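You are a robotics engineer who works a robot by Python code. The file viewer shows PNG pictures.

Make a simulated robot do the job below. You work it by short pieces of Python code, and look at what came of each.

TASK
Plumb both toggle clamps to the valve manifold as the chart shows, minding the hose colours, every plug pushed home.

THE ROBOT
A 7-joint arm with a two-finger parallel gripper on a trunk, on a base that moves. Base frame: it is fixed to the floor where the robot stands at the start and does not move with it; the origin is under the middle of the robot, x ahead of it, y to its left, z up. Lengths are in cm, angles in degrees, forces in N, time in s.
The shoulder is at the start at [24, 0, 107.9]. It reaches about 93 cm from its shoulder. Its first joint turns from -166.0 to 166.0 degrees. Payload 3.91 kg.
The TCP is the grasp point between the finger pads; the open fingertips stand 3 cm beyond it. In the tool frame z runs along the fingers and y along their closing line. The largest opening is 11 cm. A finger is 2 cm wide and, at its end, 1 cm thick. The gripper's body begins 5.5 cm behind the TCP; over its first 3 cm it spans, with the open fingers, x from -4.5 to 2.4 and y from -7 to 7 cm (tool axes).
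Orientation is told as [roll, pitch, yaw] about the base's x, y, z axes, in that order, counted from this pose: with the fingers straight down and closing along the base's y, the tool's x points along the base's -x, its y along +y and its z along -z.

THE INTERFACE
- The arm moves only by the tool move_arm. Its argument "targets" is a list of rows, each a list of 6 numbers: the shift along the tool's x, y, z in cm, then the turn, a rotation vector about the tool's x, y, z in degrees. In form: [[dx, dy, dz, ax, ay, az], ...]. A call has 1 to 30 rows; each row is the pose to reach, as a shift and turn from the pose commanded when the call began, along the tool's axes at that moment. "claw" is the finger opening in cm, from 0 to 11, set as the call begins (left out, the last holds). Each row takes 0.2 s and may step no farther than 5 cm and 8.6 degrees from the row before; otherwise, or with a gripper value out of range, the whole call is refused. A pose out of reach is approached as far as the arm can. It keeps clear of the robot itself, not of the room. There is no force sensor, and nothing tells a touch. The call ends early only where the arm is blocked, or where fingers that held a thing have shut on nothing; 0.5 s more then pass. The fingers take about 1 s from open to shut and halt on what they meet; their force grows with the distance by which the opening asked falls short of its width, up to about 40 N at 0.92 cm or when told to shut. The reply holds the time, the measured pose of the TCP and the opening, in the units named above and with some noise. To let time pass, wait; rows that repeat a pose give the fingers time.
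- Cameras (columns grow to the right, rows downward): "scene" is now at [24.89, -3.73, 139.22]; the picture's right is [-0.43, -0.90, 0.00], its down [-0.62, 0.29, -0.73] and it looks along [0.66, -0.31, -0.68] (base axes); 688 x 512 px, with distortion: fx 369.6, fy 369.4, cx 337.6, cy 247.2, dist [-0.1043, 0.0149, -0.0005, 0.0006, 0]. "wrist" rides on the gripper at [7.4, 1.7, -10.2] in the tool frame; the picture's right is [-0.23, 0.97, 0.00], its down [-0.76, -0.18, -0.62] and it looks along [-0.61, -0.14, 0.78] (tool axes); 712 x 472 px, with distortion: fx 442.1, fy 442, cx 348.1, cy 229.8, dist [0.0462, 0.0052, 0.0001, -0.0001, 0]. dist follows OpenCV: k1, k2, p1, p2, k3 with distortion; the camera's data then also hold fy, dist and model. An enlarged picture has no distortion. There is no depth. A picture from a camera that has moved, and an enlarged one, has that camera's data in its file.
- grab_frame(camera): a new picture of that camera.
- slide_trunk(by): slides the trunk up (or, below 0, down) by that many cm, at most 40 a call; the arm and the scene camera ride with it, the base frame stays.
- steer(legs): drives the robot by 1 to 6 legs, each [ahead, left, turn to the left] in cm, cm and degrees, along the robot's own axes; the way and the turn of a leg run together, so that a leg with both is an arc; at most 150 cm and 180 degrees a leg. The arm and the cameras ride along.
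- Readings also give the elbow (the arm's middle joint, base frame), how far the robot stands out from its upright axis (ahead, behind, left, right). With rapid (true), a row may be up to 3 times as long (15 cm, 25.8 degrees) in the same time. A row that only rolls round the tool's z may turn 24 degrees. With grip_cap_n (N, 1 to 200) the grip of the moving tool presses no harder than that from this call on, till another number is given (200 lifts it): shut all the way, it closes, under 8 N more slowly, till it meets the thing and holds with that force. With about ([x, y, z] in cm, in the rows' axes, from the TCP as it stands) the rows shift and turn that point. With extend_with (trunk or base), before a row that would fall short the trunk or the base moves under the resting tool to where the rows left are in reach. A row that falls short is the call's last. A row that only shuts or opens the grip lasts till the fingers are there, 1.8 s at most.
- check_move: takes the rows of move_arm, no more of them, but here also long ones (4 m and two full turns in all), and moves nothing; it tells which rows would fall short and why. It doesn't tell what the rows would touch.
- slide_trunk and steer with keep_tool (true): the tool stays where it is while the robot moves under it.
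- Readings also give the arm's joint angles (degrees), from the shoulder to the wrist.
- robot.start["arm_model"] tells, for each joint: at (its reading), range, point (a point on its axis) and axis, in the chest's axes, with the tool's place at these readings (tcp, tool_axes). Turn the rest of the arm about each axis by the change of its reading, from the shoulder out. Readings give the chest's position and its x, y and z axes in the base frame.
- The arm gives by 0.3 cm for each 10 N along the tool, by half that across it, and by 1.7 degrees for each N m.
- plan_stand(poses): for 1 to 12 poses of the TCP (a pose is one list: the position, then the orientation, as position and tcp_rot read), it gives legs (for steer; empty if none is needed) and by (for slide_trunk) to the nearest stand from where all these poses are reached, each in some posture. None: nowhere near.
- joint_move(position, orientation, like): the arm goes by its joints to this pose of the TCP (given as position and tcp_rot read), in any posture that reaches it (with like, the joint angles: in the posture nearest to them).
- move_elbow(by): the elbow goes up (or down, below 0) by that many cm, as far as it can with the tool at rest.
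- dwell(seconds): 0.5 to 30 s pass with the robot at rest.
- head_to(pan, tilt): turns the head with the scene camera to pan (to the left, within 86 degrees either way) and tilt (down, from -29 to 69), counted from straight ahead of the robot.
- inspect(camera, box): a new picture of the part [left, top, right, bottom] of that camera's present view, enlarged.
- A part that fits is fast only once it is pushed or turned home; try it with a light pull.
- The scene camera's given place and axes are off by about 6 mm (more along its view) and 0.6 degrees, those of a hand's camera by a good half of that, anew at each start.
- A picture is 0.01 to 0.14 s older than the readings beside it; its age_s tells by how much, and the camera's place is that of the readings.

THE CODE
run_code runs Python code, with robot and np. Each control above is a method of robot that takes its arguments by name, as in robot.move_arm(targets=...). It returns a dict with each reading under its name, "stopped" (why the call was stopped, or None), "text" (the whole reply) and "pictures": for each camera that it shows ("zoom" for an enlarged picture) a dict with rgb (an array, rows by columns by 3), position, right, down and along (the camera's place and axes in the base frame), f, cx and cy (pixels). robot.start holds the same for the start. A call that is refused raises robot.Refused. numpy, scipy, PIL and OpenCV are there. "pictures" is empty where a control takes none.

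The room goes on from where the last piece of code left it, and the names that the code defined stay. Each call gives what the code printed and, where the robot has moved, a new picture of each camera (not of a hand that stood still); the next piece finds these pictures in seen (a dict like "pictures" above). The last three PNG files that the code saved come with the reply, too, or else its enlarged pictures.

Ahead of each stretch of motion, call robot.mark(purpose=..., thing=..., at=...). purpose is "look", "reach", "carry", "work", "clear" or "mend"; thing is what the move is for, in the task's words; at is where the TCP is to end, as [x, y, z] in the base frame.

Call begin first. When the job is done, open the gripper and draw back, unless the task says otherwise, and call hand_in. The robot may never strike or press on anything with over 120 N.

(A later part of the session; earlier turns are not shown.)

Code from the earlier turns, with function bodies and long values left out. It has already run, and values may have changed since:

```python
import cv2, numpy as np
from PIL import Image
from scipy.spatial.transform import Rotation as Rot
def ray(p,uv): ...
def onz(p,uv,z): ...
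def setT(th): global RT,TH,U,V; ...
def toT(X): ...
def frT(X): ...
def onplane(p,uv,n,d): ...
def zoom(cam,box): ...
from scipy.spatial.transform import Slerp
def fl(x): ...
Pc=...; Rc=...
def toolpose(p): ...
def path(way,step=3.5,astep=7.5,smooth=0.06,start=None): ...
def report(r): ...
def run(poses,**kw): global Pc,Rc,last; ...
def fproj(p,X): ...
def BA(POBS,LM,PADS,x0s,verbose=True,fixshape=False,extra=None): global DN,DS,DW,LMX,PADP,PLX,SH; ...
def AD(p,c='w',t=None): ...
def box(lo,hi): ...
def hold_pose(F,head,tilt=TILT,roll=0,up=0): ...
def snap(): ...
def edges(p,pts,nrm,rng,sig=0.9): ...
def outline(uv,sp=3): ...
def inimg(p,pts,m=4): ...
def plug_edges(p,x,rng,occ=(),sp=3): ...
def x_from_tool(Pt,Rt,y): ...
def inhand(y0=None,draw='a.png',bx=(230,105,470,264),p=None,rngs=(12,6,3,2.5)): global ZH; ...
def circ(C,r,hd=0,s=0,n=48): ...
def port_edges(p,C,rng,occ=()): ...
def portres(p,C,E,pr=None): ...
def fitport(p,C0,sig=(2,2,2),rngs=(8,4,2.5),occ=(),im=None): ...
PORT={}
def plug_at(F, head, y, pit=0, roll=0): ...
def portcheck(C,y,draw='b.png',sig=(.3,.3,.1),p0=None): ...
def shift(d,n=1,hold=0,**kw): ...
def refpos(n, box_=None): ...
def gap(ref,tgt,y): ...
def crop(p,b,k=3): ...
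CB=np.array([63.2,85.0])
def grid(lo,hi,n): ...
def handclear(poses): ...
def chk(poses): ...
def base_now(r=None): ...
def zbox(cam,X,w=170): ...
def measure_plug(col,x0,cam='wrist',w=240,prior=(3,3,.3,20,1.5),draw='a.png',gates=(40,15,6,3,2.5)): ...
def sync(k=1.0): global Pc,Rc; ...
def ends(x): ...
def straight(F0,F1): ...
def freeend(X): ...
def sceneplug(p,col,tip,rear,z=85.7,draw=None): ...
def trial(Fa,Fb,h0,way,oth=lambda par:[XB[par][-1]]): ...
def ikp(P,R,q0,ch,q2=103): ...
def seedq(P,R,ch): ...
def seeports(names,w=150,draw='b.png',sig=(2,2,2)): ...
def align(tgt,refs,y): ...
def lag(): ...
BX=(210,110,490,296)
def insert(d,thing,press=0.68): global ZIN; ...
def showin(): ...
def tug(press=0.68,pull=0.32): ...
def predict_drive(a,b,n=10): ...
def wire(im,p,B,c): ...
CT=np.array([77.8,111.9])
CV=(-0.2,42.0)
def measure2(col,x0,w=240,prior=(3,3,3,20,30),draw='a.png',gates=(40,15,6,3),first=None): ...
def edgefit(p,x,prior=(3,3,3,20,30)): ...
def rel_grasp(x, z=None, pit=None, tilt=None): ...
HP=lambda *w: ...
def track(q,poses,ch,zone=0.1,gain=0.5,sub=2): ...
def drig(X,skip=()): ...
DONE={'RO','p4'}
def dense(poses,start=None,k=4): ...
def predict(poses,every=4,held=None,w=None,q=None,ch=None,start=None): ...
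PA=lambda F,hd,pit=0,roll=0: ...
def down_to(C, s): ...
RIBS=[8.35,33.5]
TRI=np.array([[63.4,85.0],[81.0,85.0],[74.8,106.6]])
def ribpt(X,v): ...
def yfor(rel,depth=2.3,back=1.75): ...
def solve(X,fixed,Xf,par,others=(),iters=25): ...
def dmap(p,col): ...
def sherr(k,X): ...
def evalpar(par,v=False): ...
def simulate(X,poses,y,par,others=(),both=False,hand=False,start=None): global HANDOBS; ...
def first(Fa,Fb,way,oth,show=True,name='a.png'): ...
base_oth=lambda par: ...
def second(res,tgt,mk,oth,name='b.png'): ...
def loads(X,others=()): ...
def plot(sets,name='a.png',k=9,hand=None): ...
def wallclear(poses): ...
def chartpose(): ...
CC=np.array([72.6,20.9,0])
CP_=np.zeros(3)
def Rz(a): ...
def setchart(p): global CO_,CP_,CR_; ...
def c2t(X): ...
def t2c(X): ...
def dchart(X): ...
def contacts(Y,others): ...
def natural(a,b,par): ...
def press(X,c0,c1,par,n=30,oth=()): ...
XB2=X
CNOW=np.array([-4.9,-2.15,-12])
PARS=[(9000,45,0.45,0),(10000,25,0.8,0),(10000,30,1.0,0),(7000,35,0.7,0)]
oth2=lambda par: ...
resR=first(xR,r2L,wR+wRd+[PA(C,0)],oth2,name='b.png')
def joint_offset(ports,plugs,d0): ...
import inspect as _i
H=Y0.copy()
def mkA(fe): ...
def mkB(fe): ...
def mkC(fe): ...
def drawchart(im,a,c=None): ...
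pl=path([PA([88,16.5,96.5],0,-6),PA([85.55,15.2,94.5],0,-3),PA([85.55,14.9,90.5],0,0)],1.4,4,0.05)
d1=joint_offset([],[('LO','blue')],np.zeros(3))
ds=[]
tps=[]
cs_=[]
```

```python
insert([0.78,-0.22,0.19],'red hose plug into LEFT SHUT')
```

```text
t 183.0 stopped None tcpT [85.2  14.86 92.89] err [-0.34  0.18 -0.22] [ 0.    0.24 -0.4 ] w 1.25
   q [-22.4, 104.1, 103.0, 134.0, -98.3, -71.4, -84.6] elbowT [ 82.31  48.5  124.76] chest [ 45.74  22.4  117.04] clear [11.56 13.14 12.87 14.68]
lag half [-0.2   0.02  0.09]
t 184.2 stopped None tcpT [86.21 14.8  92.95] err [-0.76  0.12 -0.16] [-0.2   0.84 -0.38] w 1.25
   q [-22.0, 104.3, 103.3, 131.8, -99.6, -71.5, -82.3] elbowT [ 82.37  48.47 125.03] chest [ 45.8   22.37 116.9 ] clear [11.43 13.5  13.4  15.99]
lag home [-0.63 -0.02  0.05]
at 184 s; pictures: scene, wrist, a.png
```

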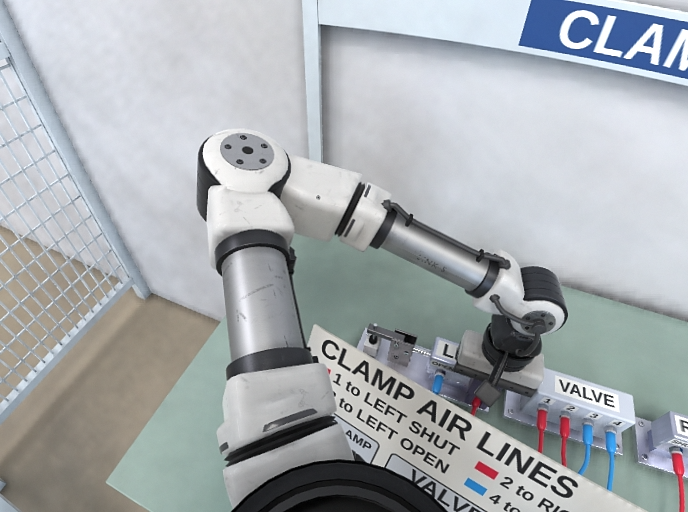

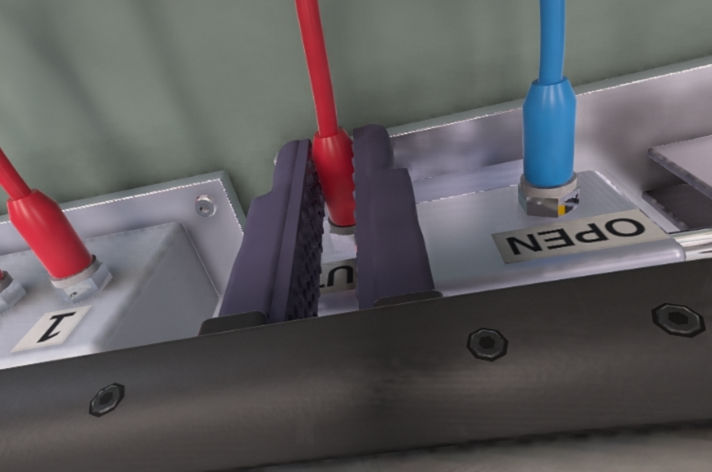

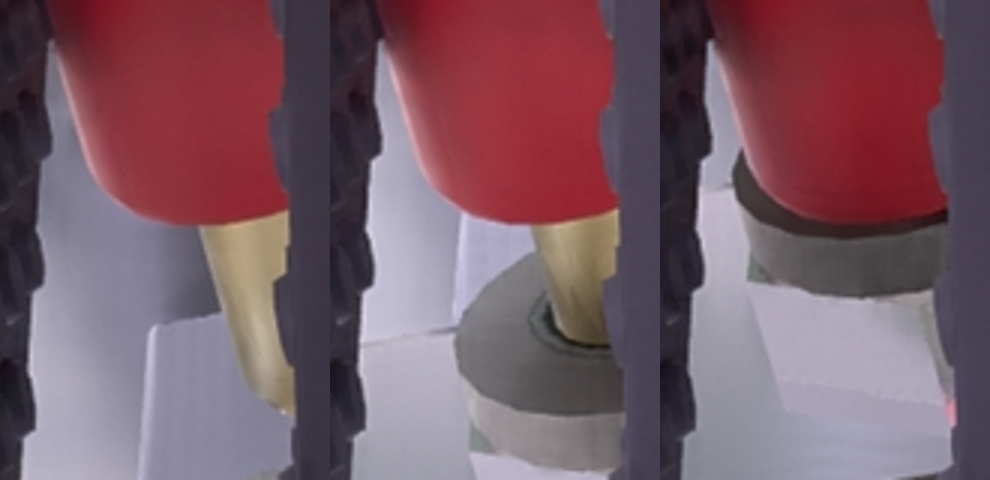

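```python
tug(pull=0.38)
```

```text
t 185.1 stopped None tcpT [86.17 14.78 92.91] err [ 0.26  0.1  -0.2 ] [-0.   -0.26 -0.1 ] w 1.25
   q [-22.1, 104.5, 103.1, 132.9, -98.3, -71.2, -83.9] elbowT [ 82.56  48.4  125.1 ] chest [ 45.92  22.4  116.82] clear [11.37 13.4  13.24 15.53]
lag pull [ 0.18  0.09 -0.17]
at 185 s; pictures: scene, wrist, a.png
```

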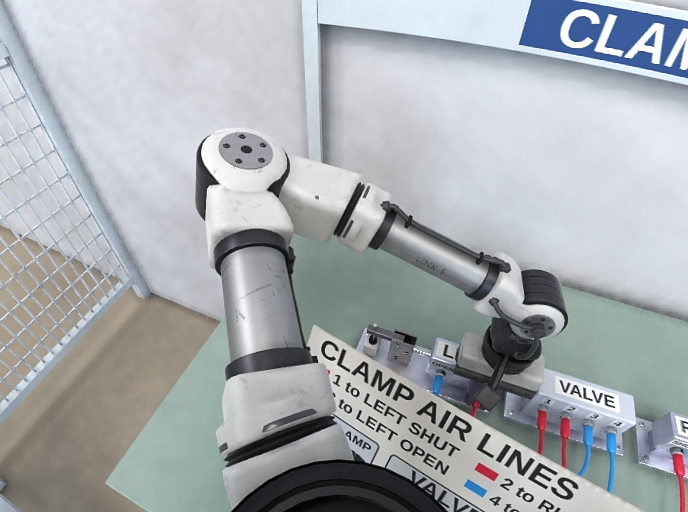

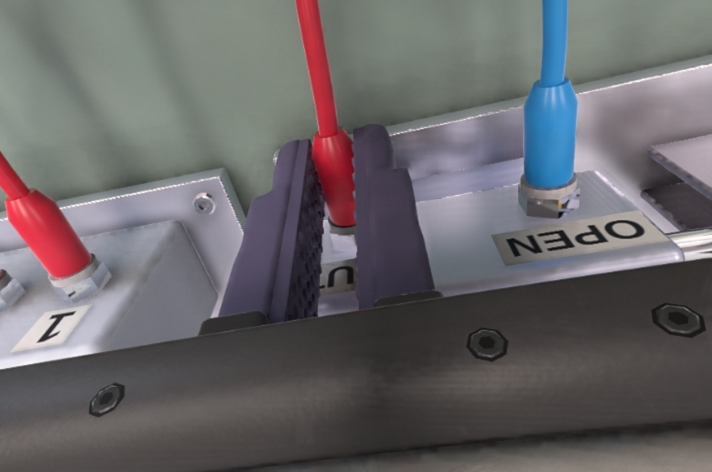

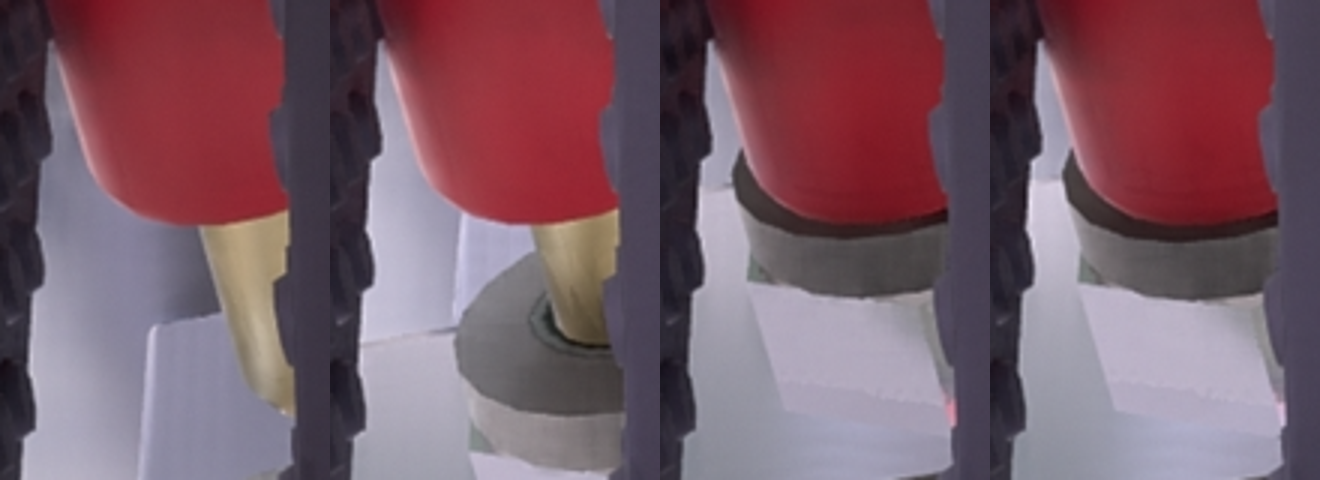

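```python
robot.mark(purpose='clear',thing='red hose plug in LEFT SHUT',at=fl(Pc+U*0.3))
run([(Pc+U*0.3,Rc)],claw=3.2);DONE.add('LS');sync();print(DONE)
print([ (j['range']) for j in robot.start['arm_model']['joints']] if 'joints' in robot.start['arm_model'] else robot.start['arm_model'])
print(CB,CT,CV,TRI,RIBS,CC)
```

```text
t 185.9 stopped None tcpT [86.2  14.9  93.06] err [-0.01  0.22 -0.05] [-0.   -0.36 -0.1 ] w 3.23
   q [-22.2, 104.5, 103.0, 132.7, -98.5, -71.3, -83.6] elbowT [ 82.56  48.4  125.1 ] chest [ 45.78  22.34 116.89] clear [11.51 13.4  13.24 15.52]
{'LO', 'p2', 'p3', 'LS', 'p1', 'RO', 'RS', 'p4'}
{'at': [1.09, 112.17, 55.32, 116.2, 53.11, 107.8, 49.75], 'range': [[-164.0, 164.0], [-66.0, 124.0], [-147.0, 147.0], [2.0, 147.0], [-164.0, 164.0], [-115.0, 115.0], [-172.0, 172.0]], 'point': [[10.0, 0.0, 10.0], [10.0, 0.0, 0.0], [20.0, -0.19, 4.08], [42.52, -3.52, 15.44], [38.0, -13.22, 20.99], [22.93, -31.0, 28.48], [22.93, -31.0, 21.48]], 'axis': [[0.0, 0.0, -1.0], [-0.0191, -0.9998, 0.0], [0.9259, -0.0177, 0.3774], [0.2994, -0.5748, -0.7615], [-0.6155, -0.7262, 0.3062], [0.7628, -0.6466, -0.0002], [-0.0005, -0.0002, -1.0]], 'slides': [False, False, False, False, False, False, False], 'tcp': [22.92, -31.0, 7.98], 'tool_axes': [[-1.0, 0.0007, 0.0005], [0.0007, 1.0, -0.0002], [-0.0005, -0.0002, -1.0]]}
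[63.2 85. ] [ 77.8 111.9] (-0.2, 42.0) [[ 63.4  85. ]
 [ 81.   85. ]
 [ 74.8 106.6]] [8.35, 33.5] [72.6 20.9  0. ]
at 186 s; pictures: scene, wrist
```

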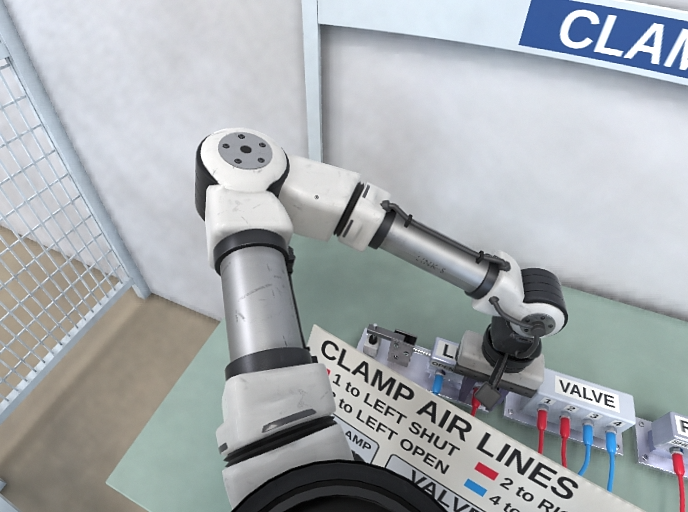

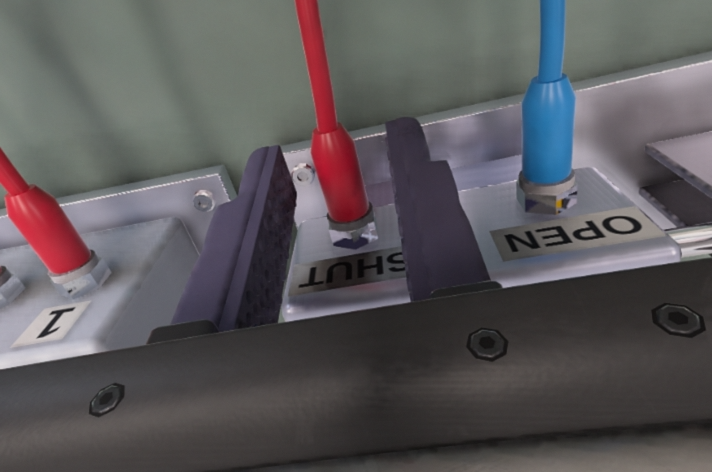

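```python
p=robot.grab_frame(camera='scene')['pictures']['scene'];a=AD(p,'s');im=p['rgb'].copy()
def board(c):
    old=CP_.copy();setchart(c);X=c2t([(63.2,0,85),(77.8,0,111.9),(77.8,41.8,111.9),(63.2,41.8,85)]);setchart(old);return X
def drawpoly(im,a,X,col):
    for i in range(len(X)):
        L=np.linspace(X[i],X[(i+1)%len(X)],40);Lb=np.array([frT(x) for x in L]);d=Lb-np.array(a['position']);ok=(d@np.array(a['along']))/np.linalg.norm(d,axis=1)>0.55
        if ok.sum()>1: cv2.polylines(im,[np.clip(fproj(a,Lb[ok]),-3000,3000).round().astype(np.int32)],False,col,1)
drawpoly(im,a,board(CNOW),(255,0,0));drawpoly(im,a,board([0,0,0]),(0,0,255));Image.fromarray(im).save('a.png')
p0=robot.start['pictures']['scene'];a0=AD(p0,'s');im=p0['rgb'].copy();drawpoly(im,a0,board([0,0,0]),(0,0,255));drawpoly(im,a0,board(CNOW),(255,0,0));Image.fromarray(im).resize((1376,1024),Image.LANCZOS).save('b.png')
oC=second(resR,'LS',mkC,oth2,name='c.png')
for tg in (CNOW,[-3,-1.8,-20],[-2.2,-2.2,-17],[-2.2,-1.5,-14],[-1.5,-1.5,-12],[-1,-1,-5]):
    s=''
    for par in PARS[:3]:
        Xb,lb=press(XB2.copy(),CNOW,tg,par);Xr,lr=press(oC[PARS[0]][-1].copy(),CNOW,tg,par,oth=[XB2]);s+=f' | z {Xb[:,2].max():.1f} {lb.round(0)} z {Xr[:,2].max():.1f} {lr.round(0)}'
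    print(tg,s)
setchart(CNOW)
```

```text
(9000, 45, 0.45, 0) apex [66.75 11.9  94.98] free [66.79 11.89 95.  ] max load 113.0 end [-43.2  -67.08  -8.13]
(10000, 25, 0.8, 0) apex [66.71 11.91 94.96] free [66.79 11.88 95.  ] max load 86.0 end [-48.89 -73.29  -9.35]
(10000, 30, 1.0, 0) apex [66.27 12.13 90.52] free [66.29 12.18 90.74] max load 89.0 end [-32.99 -83.83  -4.26]
(7000, 35, 0.7, 0) apex [66.33 12.12 90.29] free [66.31 12.18 90.57] max load 80.0 end [-22.56 -58.59  -2.84]
[ -4.9   -2.15 -12.  ]  | z 93.8 [-115.  -55.  -29.] z 95.0 [-43. -67.  -8.] | z 93.8 [-162.  -59.  -42.] z 95.0 [-49. -74.  -9.] | z 93.8 [-167.  -81.  -42.] z 95.0 [-49. -74.  -9.]
[-3, -1.8, -20]  | z 93.8 [-121.  -56.  -27.] z 95.0 [-47. -74.  -5.] | z 93.8 [-158.  -75.  -35.] z 95.0 [-55. -86.  -6.] | z 93.8 [-184.  -79.  -42.] z 95.0 [-56. -88.  -6.]
[-2.2, -2.2, -17]  | z 94.3 [-179.  -92.  -41.] z 95.0 [-43. -95.  -4.] | z 93.9 [-35. -36.  -7.] z 95.0 [ -52. -115.   -5.] | z 93.6 [-11. -37.  -0.] z 95.0 [ -54. -120.   -5.]
[-2.2, -1.5, -14]  | z 94.7 [-221.  -99.  -55.] z 94.9 [ -64. -146.   -8.] | z 93.7 [-20. -80.  -0.] z 95.1 [ -80. -169.  -11.] | z 93.6 [-21. -83.  -0.] z 95.1 [ -86. -178.  -12.]
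[-1.5, -1.5, -12]  | z 95.0 [-248. -119.  -62.] z 94.9 [ -69. -183.   -9.] | z 93.6 [-21. -99.  -0.] z 95.0 [ -83. -210.  -11.] | z 93.6 [ -21. -101.   -0.] z 95.1 [ -86. -216.  -11.]
[-1, -1, -5]  | z 94.2 [ -12. -141.    0.] z 94.6 [-335. -339.   68.] | z 93.6 [ -16. -184.    0.] z 94.8 [-498. -470.  146.] | z 93.6 [ -16. -188.    0.] z 94.8 [-552. -521.  175.]
at 186 s; pictures: a.png, b.png, c.png
```

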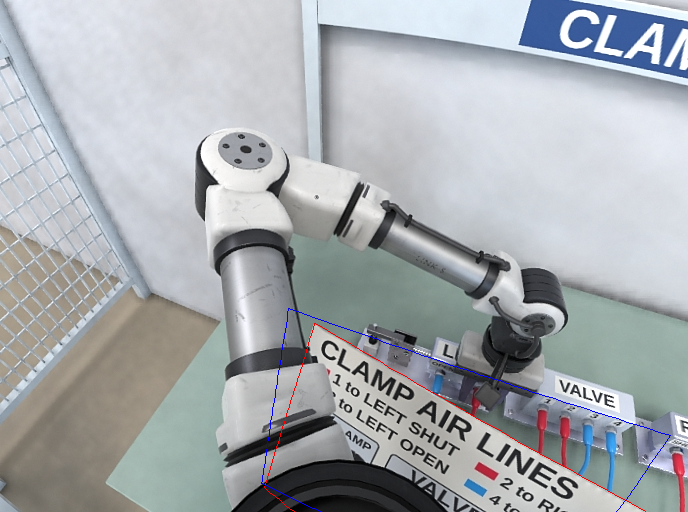

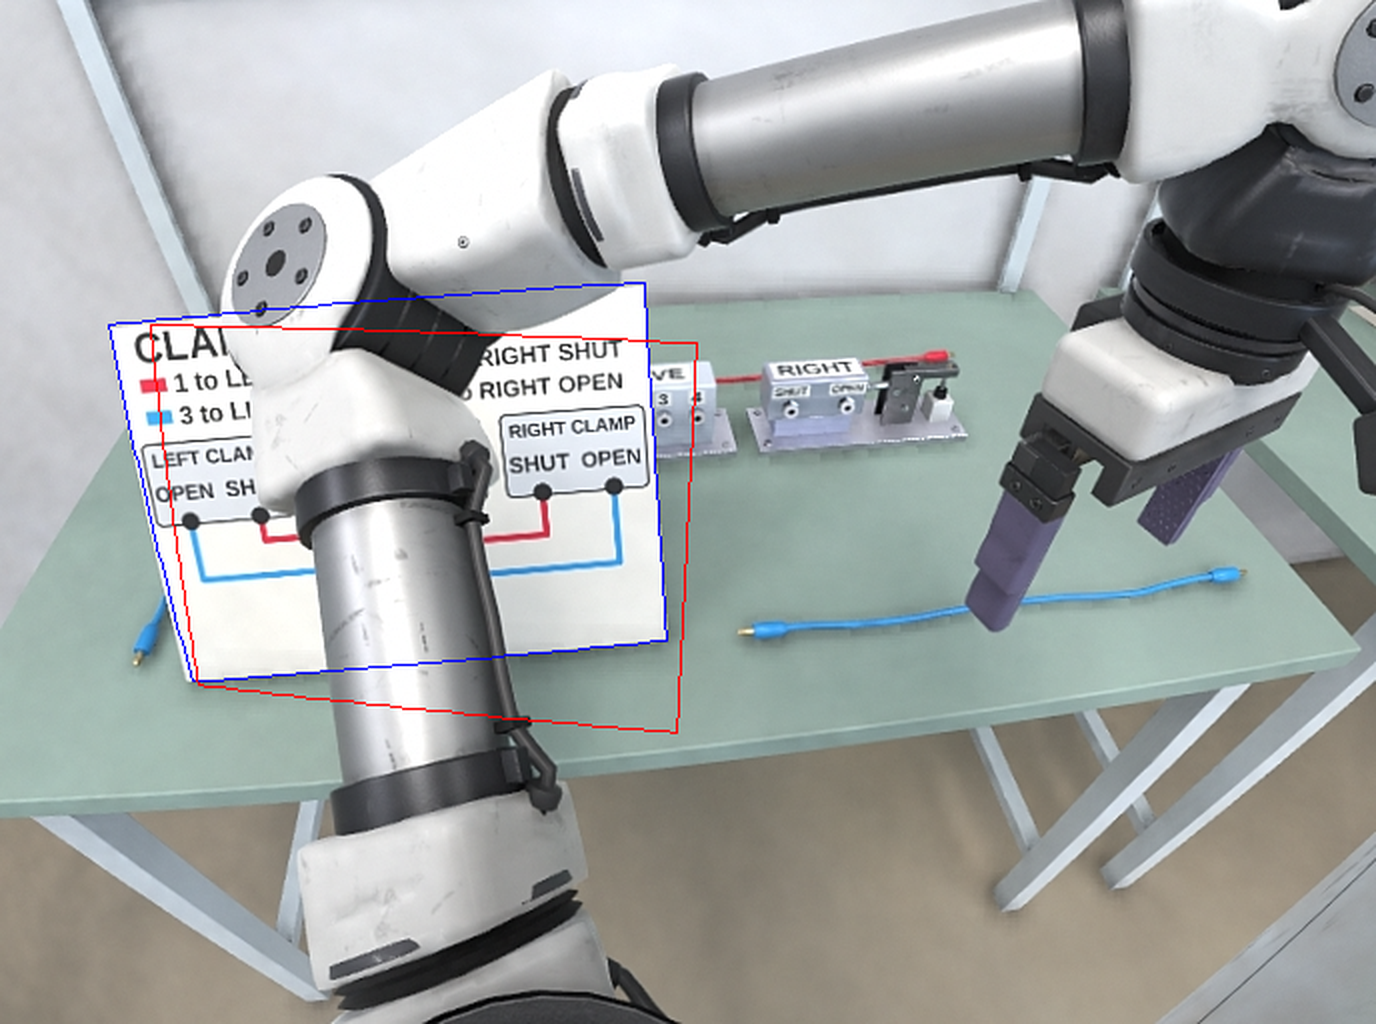

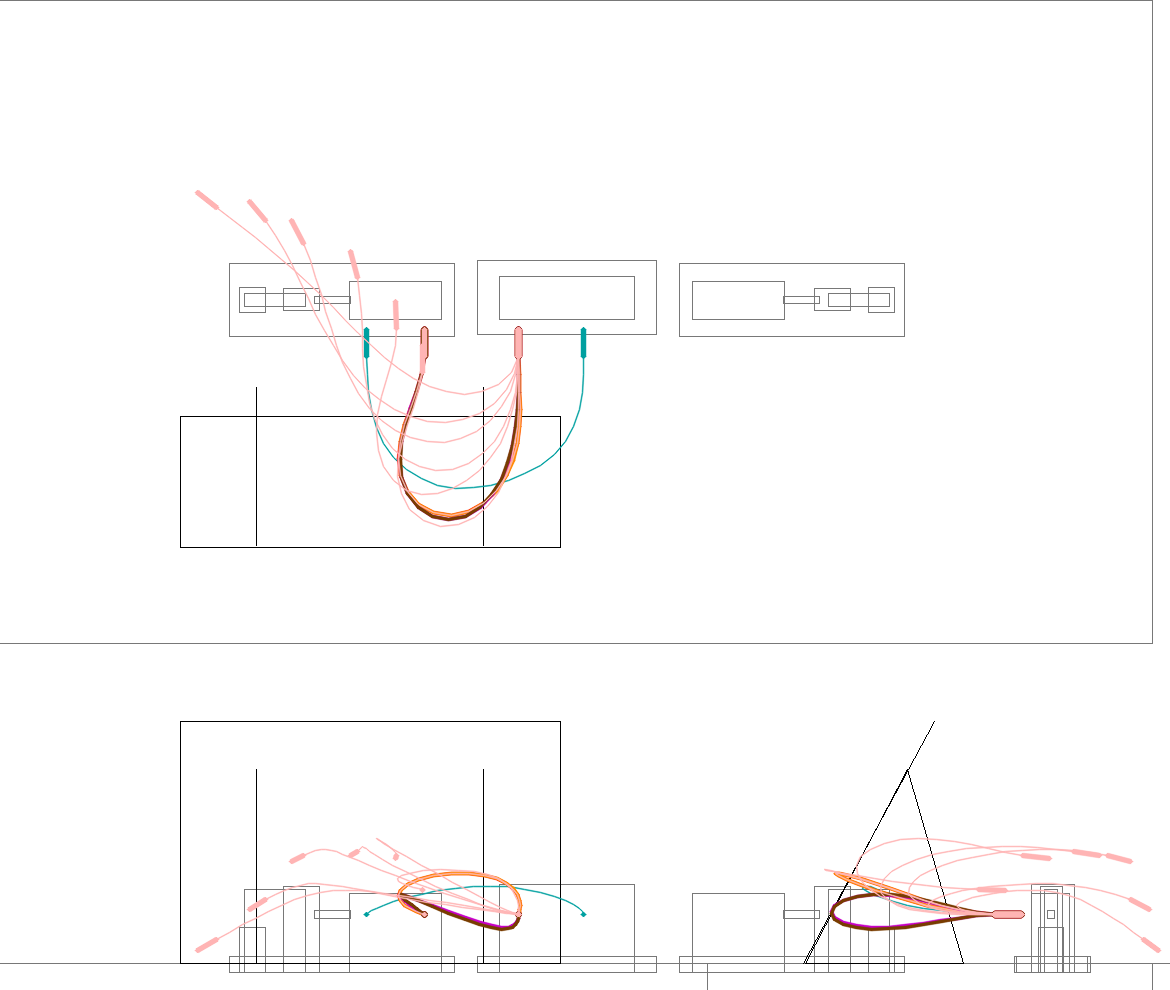

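```python
dB=np.array([14.6,0,26.9]);dB/=np.linalg.norm(dB);nB=np.array([dB[2],0,-dB[0]])
def pinch(c,vc=15,s=-1.5,off=0.15):
    old=CP_.copy();setchart(c)
    X=c2t(np.array([77.8,vc,111.9])+s*dB+off*nB);z=-CR_@dB;x=-CR_@np.array([0,1.,0]);y=np.cross(z,x);setchart(old)
    return frT(X),RT@np.c_[x,y,z]
Ph,Rh=pinch(CNOW,15,5.5);Pp,Rp=pinch(CNOW)
print(toT(Ph),toT(Pp),np.degrees(Rot.from_matrix(Rh@Rc.T).magnitude()))
sl=Slerp([0,1],Rot.from_matrix([Rc,Rh]))
way=[(Pc+[0,0,4.5],Rc),(frT([86,14.3,104]),sl(0.25).as_matrix()),(frT([82,12.5,114]),sl(0.7).as_matrix()),(pinch(CNOW,15,8,1.5)[0],sl(0.97).as_matrix()),(Ph,Rh)]
pl=path(way,3.0,7,0.05);qe=predict(pl,w=4);chk(pl)
TG=[-2.3,-1.9,-17]
pl2=path([(Pp,Rp),pinch(TG)],1.5,3,0,start=(Ph,Rh));predict(pl2,q=qe,w=4,start=(Ph,Rh));chk(pl+pl2)
```

```text
[ 74.25  11.32 116.66] [ 70.99  12.02 110.51] 81.15179851393903
3 [ 86.1  14.5 102. ] [ -23.  109.   89.  130. -113.  -83.  -95.] elbow [ 81.  48. 128.] [13.6 17.4 17.7 16.2]
7 [ 83.8  13.3 109.5] [ -20.  109.   79.  125. -127.  -96. -123.] elbow [ 82.  46. 129.] [13.5 19.3 20.7 18.8]
11 [ 79.6  11.8 115.9] [ -18.  114.   73.  122. -142.  -99. -151.] elbow [ 82.  45. 133.] [15.1 22.1 24.3 21.1]
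14 [ 74.3  11.3 116.7] [ -22.  120.   71.  128. -152.  -92. -164.] elbow [ 79.  45. 136.] [17.  24.8 25.7 19. ]
rows 15 min arm [12.12 14.04 13.81 15.23] chart {'fing': 2.5, 'body': 8.6, 'cam': 4.9, 'wrist': 10.3} rig {'fing': 1.14, 'body': 5.5}
every row is in reach
3 [ 72.   11.8 112.5] [ -22.  120.   75.  135. -150.  -85. -165.] elbow [ 79.  45. 136.] [17.  24.  21.3 14.3]
7 [ 73.   12.  110.5] [ -20.  119.   79.  135. -146.  -86. -161.] elbow [ 80.  45. 135.] [16.2 22.8 20.  13.1]
rows 8 min arm [16.21 22.82 19.18 12.18] chart {'fing': 0.2, 'body': 4.2, 'cam': 8.0, 'wrist': 10.6} rig {'fing': 18.24, 'body': 20.75}
every row is in reach
at 186 s; pictures: scene, wrist
```

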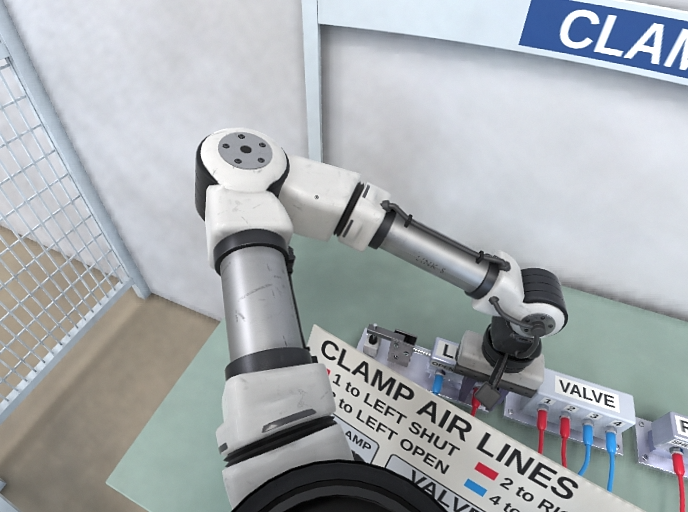

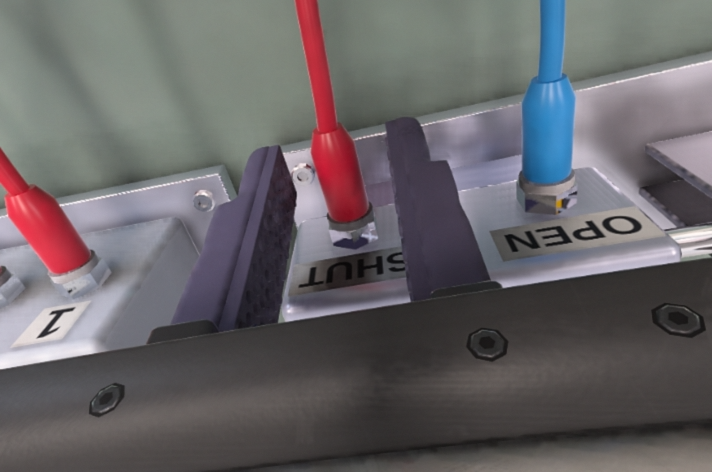

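```python
def pinch(c,vc=17,s=-1.5,off=0.15):
    old=CP_.copy();setchart(c)
    X=c2t(np.array([77.8,vc,111.9])+s*dB+off*nB);z=-CR_@dB;x=CR_@np.array([0,1.,0]);y=np.cross(z,x);setchart(old)
    return frT(X),RT@np.c_[x,y,z]
Ph,Rh=pinch(CNOW,17,5.5);Pp,Rp=pinch(CNOW)
print(toT(Ph),toT(Pp),np.degrees(Rot.from_matrix(Rh@Rc.T).magnitude()))
sl=Slerp([0,1],Rot.from_matrix([Rc,Rh]))
way=[(Pc+[0,0,5],Rc),(frT([86,14.7,104]),sl(0.2).as_matrix()),(frT([82.5,14,114]),sl(0.68).as_matrix()),(pinch(CNOW,17,8,1.5)[0],sl(0.96).as_matrix()),(Ph,Rh)]
pl=path(way,3.0,7.5,0.05);qe=predict(pl,w=3.2);chk(pl)
pl2=path([(Pp,Rp),pinch(TG)],1.5,3,0,start=(Ph,Rh));predict(pl2,q=qe,w=3.2,start=(Ph,Rh));chk(pl+pl2)
print([(toT(P).round(1),round(np.degrees(Rot.from_matrix(R@Rc.T).magnitude()),1)) for P,R in pl[:5]])
```

```text
[ 74.67  13.28 116.66] [ 71.4   13.98 110.51] 103.39137371619127
3 [ 86.   14.8 102.3] [ -27.  107.   88.  131. -114.  -80.  -65.] elbow [ 80.  50. 128.] [13.7 16.7 16.7 16. ]
7 [ 84.4  14.4 108.5] [ -26.  104.   77.  127. -125.  -92.  -38.] elbow [ 80.  50. 126.] [12.8 17.3 17.9 18.3]
11 [ 82.   13.9 114.1] [ -24.  107.   72.  123. -137.  -98.  -13.] elbow [ 81.  49. 129.] [13.8 19.5 21.  20.9]
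15 [ 76.   13.1 117.2] [ -20.  107.   66.  127. -146. -102.    4.] elbow [ 82.  47. 129.] [13.5 19.5 21.9 20.1]
16 [ 74.7  13.3 116.7] [ -20.  106.   66.  129. -147. -101.    5.] elbow [ 82.  47. 128.] [13.1 19.1 21.3 19. ]
rows 17 min arm [12.12 14.03 13.8  15.2 ] chart {'fing': 2.5, 'body': 9.4, 'cam': 4.8, 'wrist': 10.2} rig {'fing': 0.74, 'body': 5.51}
every row is in reach
3 [ 72.5  13.8 112.5] [ -20.  102.   69.  136. -142.  -98.    2.] elbow [ 83.  48. 125.] [11.3 16.5 17.9 14.3]
7 [ 73.6  13.9 110.5] [ -19.  102.   73.  135. -139.  -98.    9.] elbow [ 83.  47. 126.] [11.4 16.4 17.7 13.2]
rows 8 min arm [10.4  15.25 16.42 12.2 ] chart {'fing': 0.2, 'body': 4.2, 'cam': 8.2, 'wrist': 10.7} rig {'fing': 18.13, 'body': 20.74}
every row is in reach
[(array([86.2, 14.9, 94.5]), np.float64(0.2)), (array([86.2, 14.9, 97.4]), np.float64(1.8)), (array([ 86.2,  14.8, 100.1]), np.float64(7.6)), (array([ 86. ,  14.8, 102.3]), np.float64(14.7)), (array([ 85.8,  14.7, 104.1]), np.float64(21.9))]
at 186 s; pictures: scene, wrist
```

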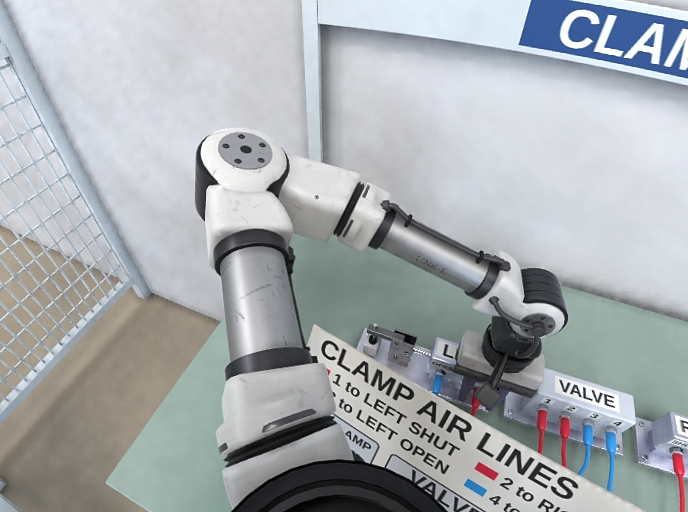

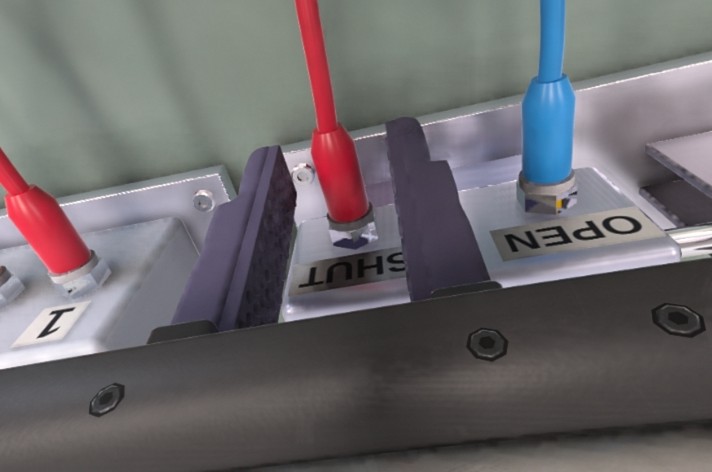

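```python
robot.mark(purpose='mend',thing='chart pushed aside by a hose',at=fl(Pp))
run(pl)
p=snap();a=AD(p);im=p['rgb'].copy();drawchart(im,a);drawpoly(im,a,board(CNOW),(255,0,0));Image.fromarray(im).resize((1424,944),Image.LANCZOS).save('a.png');PH1=p
```

```text
t 189.7 stopped None tcpT [ 74.64  13.15 116.59] err [-0.04 -0.13 -0.07] [-0.04 -0.19 -0.2 ] w 3.23
   q [-16.1, 99.5, 63.0, 129.2, -144.4, -105.3, -1.2] elbowT [ 84.27  45.52 124.82] chest [ 45.74  22.38 117.03] clear [10.5  16.37 19.56 18.99]
at 190 s; pictures: scene, wrist, a.png
```

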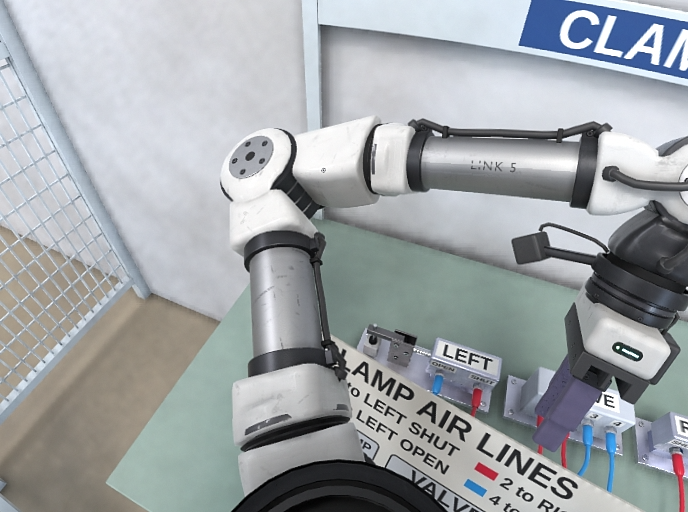

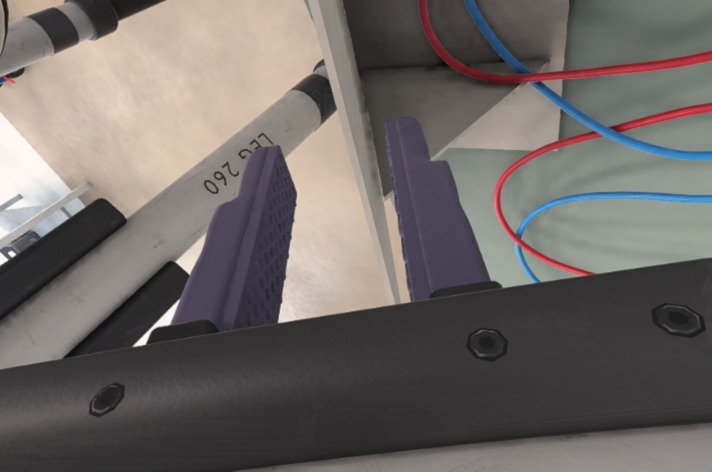

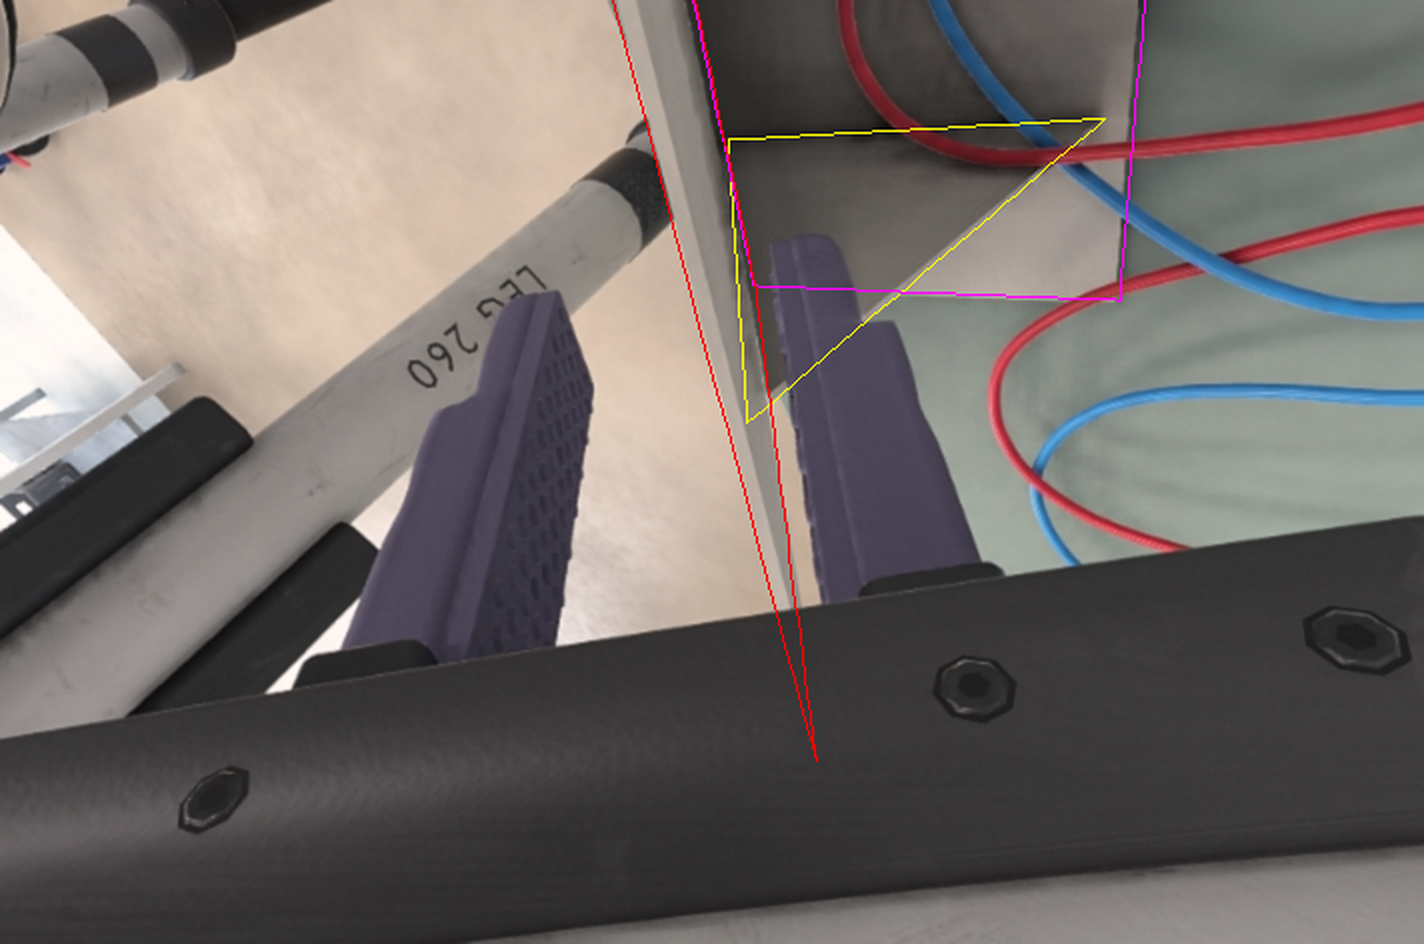

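```python
z=zoom('wrist',[230,0,470,159]);Image.fromarray(z['rgb']).save('a.png')
g=cv2.GaussianBlur(p['rgb'].astype(np.float32),(0,0),0.7)
Pt,Rt=toolpose(p)
for row in (5,40,80,130,200,280):
    c0=int(300+row*0.27);print(row,c0,g[row,c0:c0+56:2].mean(1).round().astype(int))
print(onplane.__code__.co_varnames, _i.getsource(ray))
```

```text
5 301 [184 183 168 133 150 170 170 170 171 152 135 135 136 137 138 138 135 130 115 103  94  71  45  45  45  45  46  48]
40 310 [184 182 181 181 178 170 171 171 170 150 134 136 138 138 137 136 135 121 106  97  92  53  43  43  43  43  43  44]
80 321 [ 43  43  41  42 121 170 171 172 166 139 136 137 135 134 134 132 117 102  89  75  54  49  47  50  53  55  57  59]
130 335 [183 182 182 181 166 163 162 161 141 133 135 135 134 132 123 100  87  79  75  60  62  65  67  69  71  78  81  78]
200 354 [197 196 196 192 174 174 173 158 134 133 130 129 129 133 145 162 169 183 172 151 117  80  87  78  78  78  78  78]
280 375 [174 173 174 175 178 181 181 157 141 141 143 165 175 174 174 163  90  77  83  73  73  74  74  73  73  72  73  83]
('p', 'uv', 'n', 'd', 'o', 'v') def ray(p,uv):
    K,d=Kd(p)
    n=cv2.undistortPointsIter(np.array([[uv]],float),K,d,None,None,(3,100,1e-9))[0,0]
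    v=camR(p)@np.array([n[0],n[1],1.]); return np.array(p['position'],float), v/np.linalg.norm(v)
at 190 s; pictures: a.png
```

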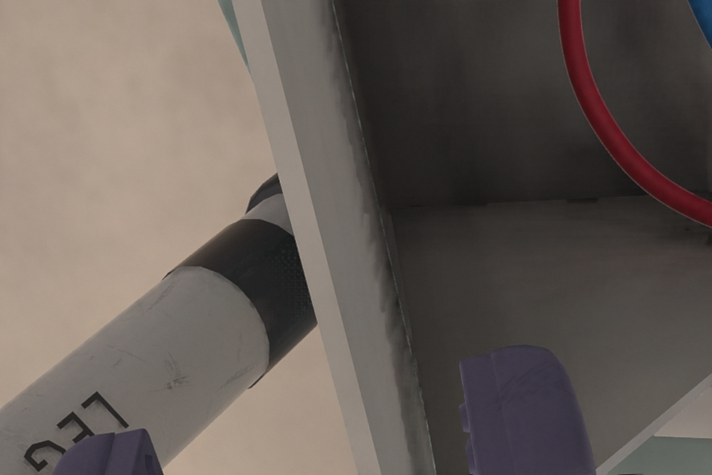

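```python
a=AD(p);E=[]
for row,c0,c1 in ((40,318.3,328),(80,328.8,337.8),(130,342.2,350.6),(200,361,368.2),(280,383,388.8)):
    A_=onz(a,(c0,row),111.9);B_=onz(a,(c1,row),111.76);E.append((A_+B_)/2);print(Rt.T@(A_-Pt),Rt.T@(B_-Pt),t2c(toT(A_)))
E=np.array(E);Et=(E-Pt)@Rt;k=np.polyfit(Et[:,0],Et[:,1],1);print('yaw in tool',np.degrees(k[0]),'y at x=0',k[1])
az=AD(z)
for uv in ((333,5),(392,240),(432,470)): F_=onz(az,uv,85.1);print('foot',Rt.T@(F_-Pt),t2c(toT(F_)))
print('base corner',t2c(toT(onz(a,(559.5,149.5),85.3))),'rear edge',t2c(toT(onz(a,(570,2),85.3))))
print(toT(Pt-Pc),toT(Rot.from_matrix(Rt@Rc.T).as_rotvec(degrees=True)))
```

```text
[3.11 0.06 5.44] [3.04 0.36 5.43] [ 77.85  20.01 111.9 ]
[1.77 0.06 5.44] [1.7  0.36 5.43] [ 77.85  18.67 111.9 ]
[-0.14  0.08  5.43] [-0.21  0.38  5.43] [ 77.86  16.76 111.9 ]
[-3.39  0.11  5.42] [-3.46  0.4   5.42] [ 77.87  13.51 111.9 ]
[-8.22  0.17  5.39] [-8.29  0.45  5.4 ] [ 77.92   8.69 111.9 ]
yaw in tool -0.5114017462724533 y at x=0 0.23109007719985888
foot [-2.05 -0.52 36.21] [62.71 14.9  85.1 ]
foot [-9.79 -0.24 36.06] [62.99  7.16 85.1 ]
foot [-19.26  -0.59  36.27] [62.53 -2.31 85.1 ]
base corner [82.1   0.07 85.3 ] rear edge [81.98 12.57 85.3 ]
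[-0.21 -0.06  0.06] [-0.09 -0.13 -0.28]
at 190 s; pictures: none, as the robot has not moved
```

```python
Rrel=Rot.from_euler('xz',[1.4,-0.4],degrees=True).as_matrix();print(Rrel)
Pp=Pc+Rt@np.array([0,0.19,7.1]);Rp=Rc@Rrel
def moved(P,R,c0,c1):
    setchart(c0);X=t2c(toT(P));setchart(c1);P1=frT(c2t(X));setchart(c0)
    return P1,Rot.from_euler('z',c1[2]-c0[2],degrees=True).as_matrix()@R
pl=path([(Pp,Rp)],2.0,3,0);qe=predict(pl,every=2)
P1,R1=moved(Pp,Rp,CNOW,TG);setchart(TG);predict(path([(P1,R1)],0.5,1,0,start=(Pp,Rp)),q=qe,start=(Pp,Rp));setchart(CNOW)
```

```text
[[ 1.    0.01 -0.  ]
 [-0.01  1.   -0.02]
 [ 0.    0.02  1.  ]]
1 [ 73.5  13.5 114.3] [ -19.  103.   68.  133. -144. -100.    3.] elbow [ 83.  47. 126.] [11.9 17.4 19.2 16.3]
3 [ 71.9  13.9 111.1] [ -20.  100.   71.  137. -141.  -97.    1.] elbow [ 83.  48. 124.] [10.7 15.6 16.8 12.8]
4 [ 71.5  14.  110.3] [ -20.   99.   72.  138. -139.  -97.    0.] elbow [ 83.  48. 123.] [10.2 15.  16.1 11.9]
rows 5 min arm [10.23 14.95 16.09 11.92] chart {'fing': 0.2, 'body': 3.9, 'cam': 7.8, 'wrist': 10.4} rig {'fing': 19.22, 'body': 21.19}
3 [ 72.8  13.9 110.3] [ -19.  100.   73.  136. -139.  -97.    5.] elbow [ 83.  47. 125.] [12.7 14.4 15.2 11.5]
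6 [ 73.7  13.9 110.3] [ -19.  103.   75.  135. -139.  -97.    9.] elbow [ 83.  47. 126.] [13.5 15.4 16.2 11.9]
rows 7 min arm [12.09 13.56 14.39 11.02] chart {'fing': 0.0, 'body': 2.8, 'cam': 6.4, 'wrist': 9.2} rig {'fing': 17.92, 'body': 20.31}
at 190 s; pictures: none, as the robot has not moved
```

```python
run(pl)
p=snap();a=AD(p);Pt,Rt=toolpose(p);Et=(E-Pt)@Rt;print(Et)
im=p['rgb'].copy();drawchart(im,a)
for uv in fproj(a,E): cv2.drawMarker(im,(int(round(uv[0])),int(round(uv[1]))),(255,0,0),cv2.MARKER_CROSS,7,1)
Image.fromarray(im).save('a.png');PH2=p;SC2=robot.grab_frame(camera='scene')['pictures']['scene']
```

```text
t 191.1 stopped None tcpT [ 71.5   13.94 110.3 ] err [-0.04 -0.02 -0.02] [0.13 0.09 0.05] w 3.23
   q [-18.2, 94.8, 70.2, 138.5, -138.5, -99.1, -3.4] elbowT [ 84.4   47.09 121.37] chest [ 45.74  22.37 117.  ] clear [ 8.63 13.57 15.07 11.85]
[[ 3.02 -0.02 -1.56]
 [ 1.69 -0.03 -1.56]
 [-0.22 -0.04 -1.57]
 [-3.48 -0.05 -1.57]
 [-8.3  -0.05 -1.59]]
at 191 s; pictures: scene, wrist, a.png
```

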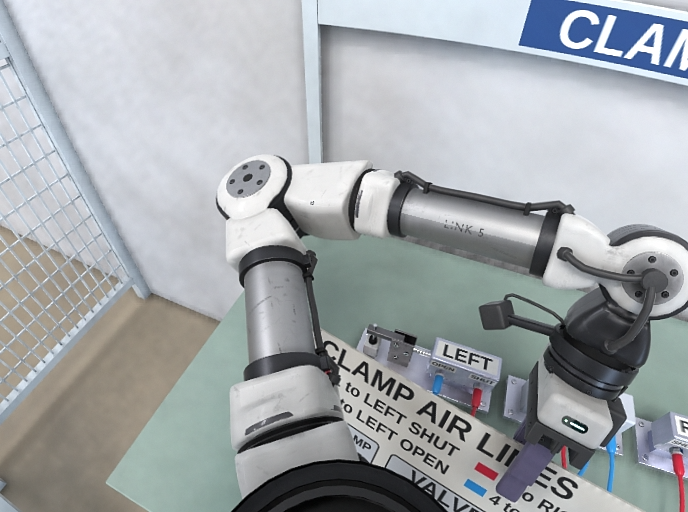

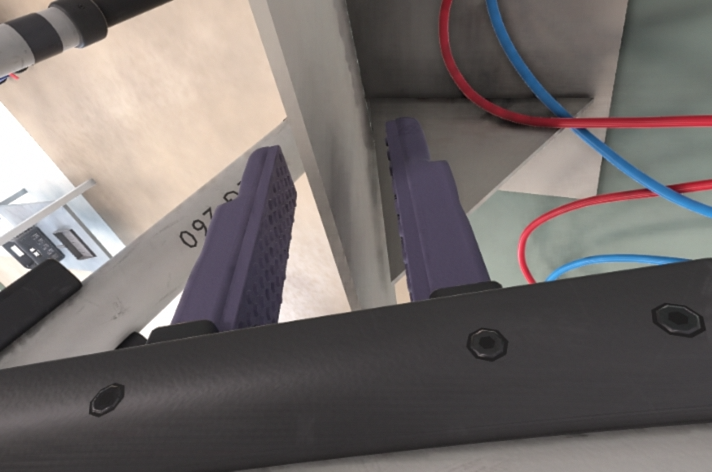

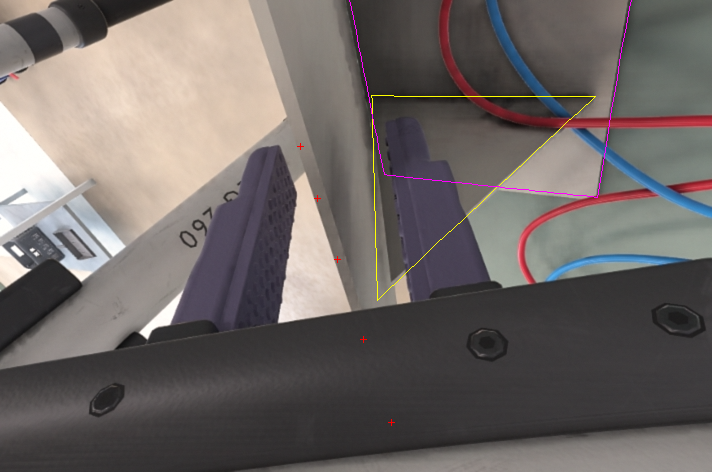

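```python
last=robot.move_elbow(by=8);report(last)
p=snap();Pt,Rt=toolpose(p);print((E-Pt)@Rt)
if abs(((E-Pt)@Rt)[2,1])<0.35:
    run([(Pc,Rc)],claw=0)
    p=snap();a=AD(p);im=p['rgb'].copy();drawchart(im,a);Image.fromarray(im).save('a.png');PH3=p
```

```text
t 192.0 stopped None tcpT [ 71.48  13.93 110.32] err [-0.06 -0.03 -0.  ] [ 0.11 -0.01 -0.05] w 3.23
   q [-22.4, 108.1, 74.5, 138.5, -143.0, -90.3, 7.4] elbowT [ 81.52  47.78 129.  ] chest [ 45.83  22.29 116.92] clear [13.8  18.51 18.86 11.89]
[[ 3.04  0.   -1.56]
 [ 1.7  -0.01 -1.56]
 [-0.21 -0.01 -1.56]
 [-3.46 -0.02 -1.57]
 [-8.29 -0.02 -1.59]]
t 193.4 stopped None tcpT [ 71.51  13.94 110.33] err [-0.03 -0.02  0.01] [ 0.03  0.11 -0.05] w 0.27
   q [-22.4, 107.9, 74.5, 138.4, -143.0, -90.5, 7.4] elbowT [ 81.57  47.62 129.02] chest [ 45.85  22.29 116.92] clear [13.72 18.43 18.86 11.92]
at 193 s; pictures: scene, wrist, a.png
```

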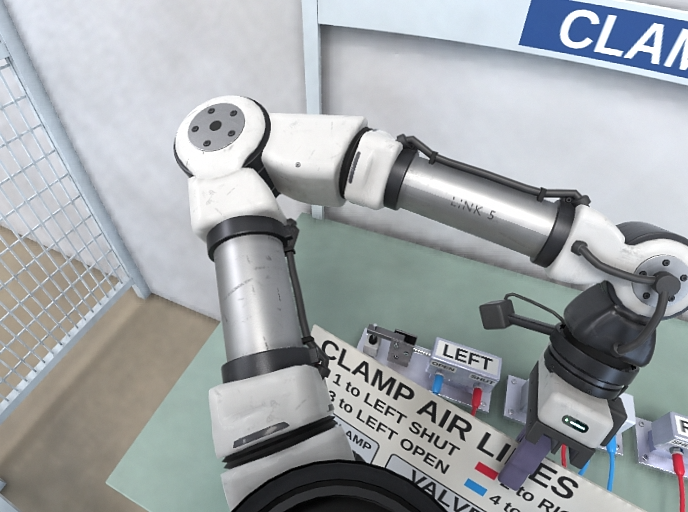

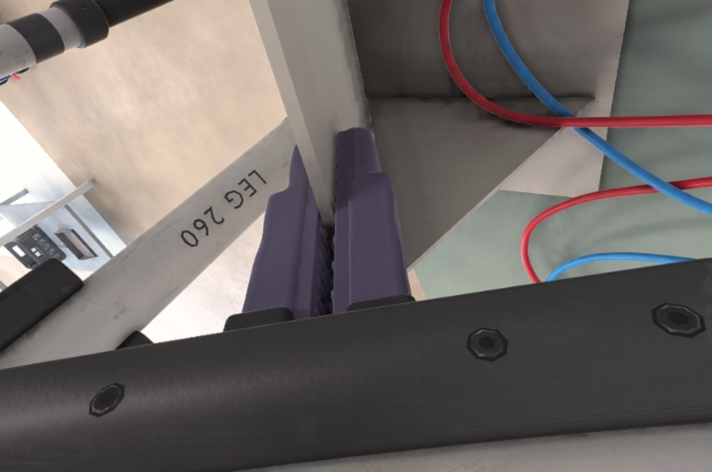

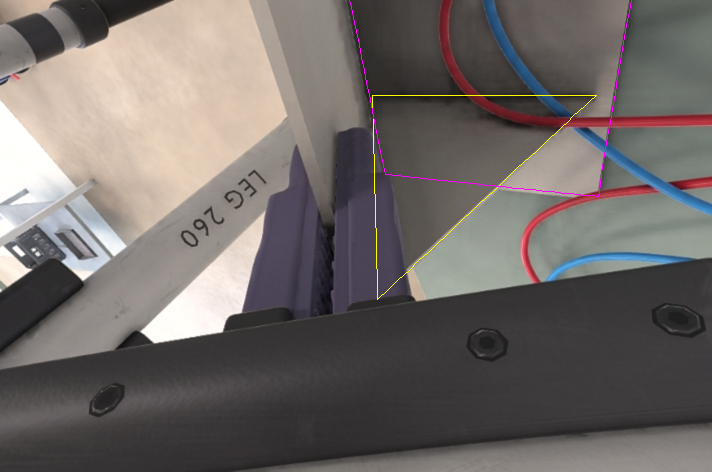

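```python
PG0,RG0=Pc.copy(),Rc.copy();c0=np.array(CNOW,float);c1=np.array(TG,float)
ps=[]
for s,h in ((0,0.2),(0.08,0.35),(0.25,0.4),(0.45,0.4),(0.65,0.4),(0.83,0.38),(0.96,0.3),(1,0.15),(1,0.0)):
    P,R=moved(PG0,RG0,c0,c0+(c1-c0)*s);ps.append((P+[0,0,h],R))
robot.mark(purpose='mend',thing='chart pushed aside by a hose',at=fl(ps[-1][0]))
run(ps);setchart(TG)
def views():
    p=snap();a=AD(p);im=p['rgb'].copy();drawchart(im,a);Image.fromarray(im).save('a.png')
    s=robot.grab_frame(camera='scene')['pictures']['scene'];a=AD(s,'s');im=s['rgb'].copy();drawpoly(im,a,board(CP_),(255,0,0));drawpoly(im,a,board([0,0,0]),(0,0,255));Image.fromarray(im).save('b.png');return p,s
PH4,SC4=views()
```

```text
t 195.4 stopped None tcpT [ 73.76  13.82 110.29] err [ 0.05 -0.07 -0.03] [ 0.01  0.01 -0.15] w 0.27
   q [-19.2, 103.2, 74.8, 134.7, -139.5, -97.2, 9.6] elbowT [ 83.36  47.   126.21] chest [ 45.71  22.4  117.07] clear [11.84 16.86 18.02 13.18]
at 195 s; pictures: scene, wrist, a.png, b.png
```

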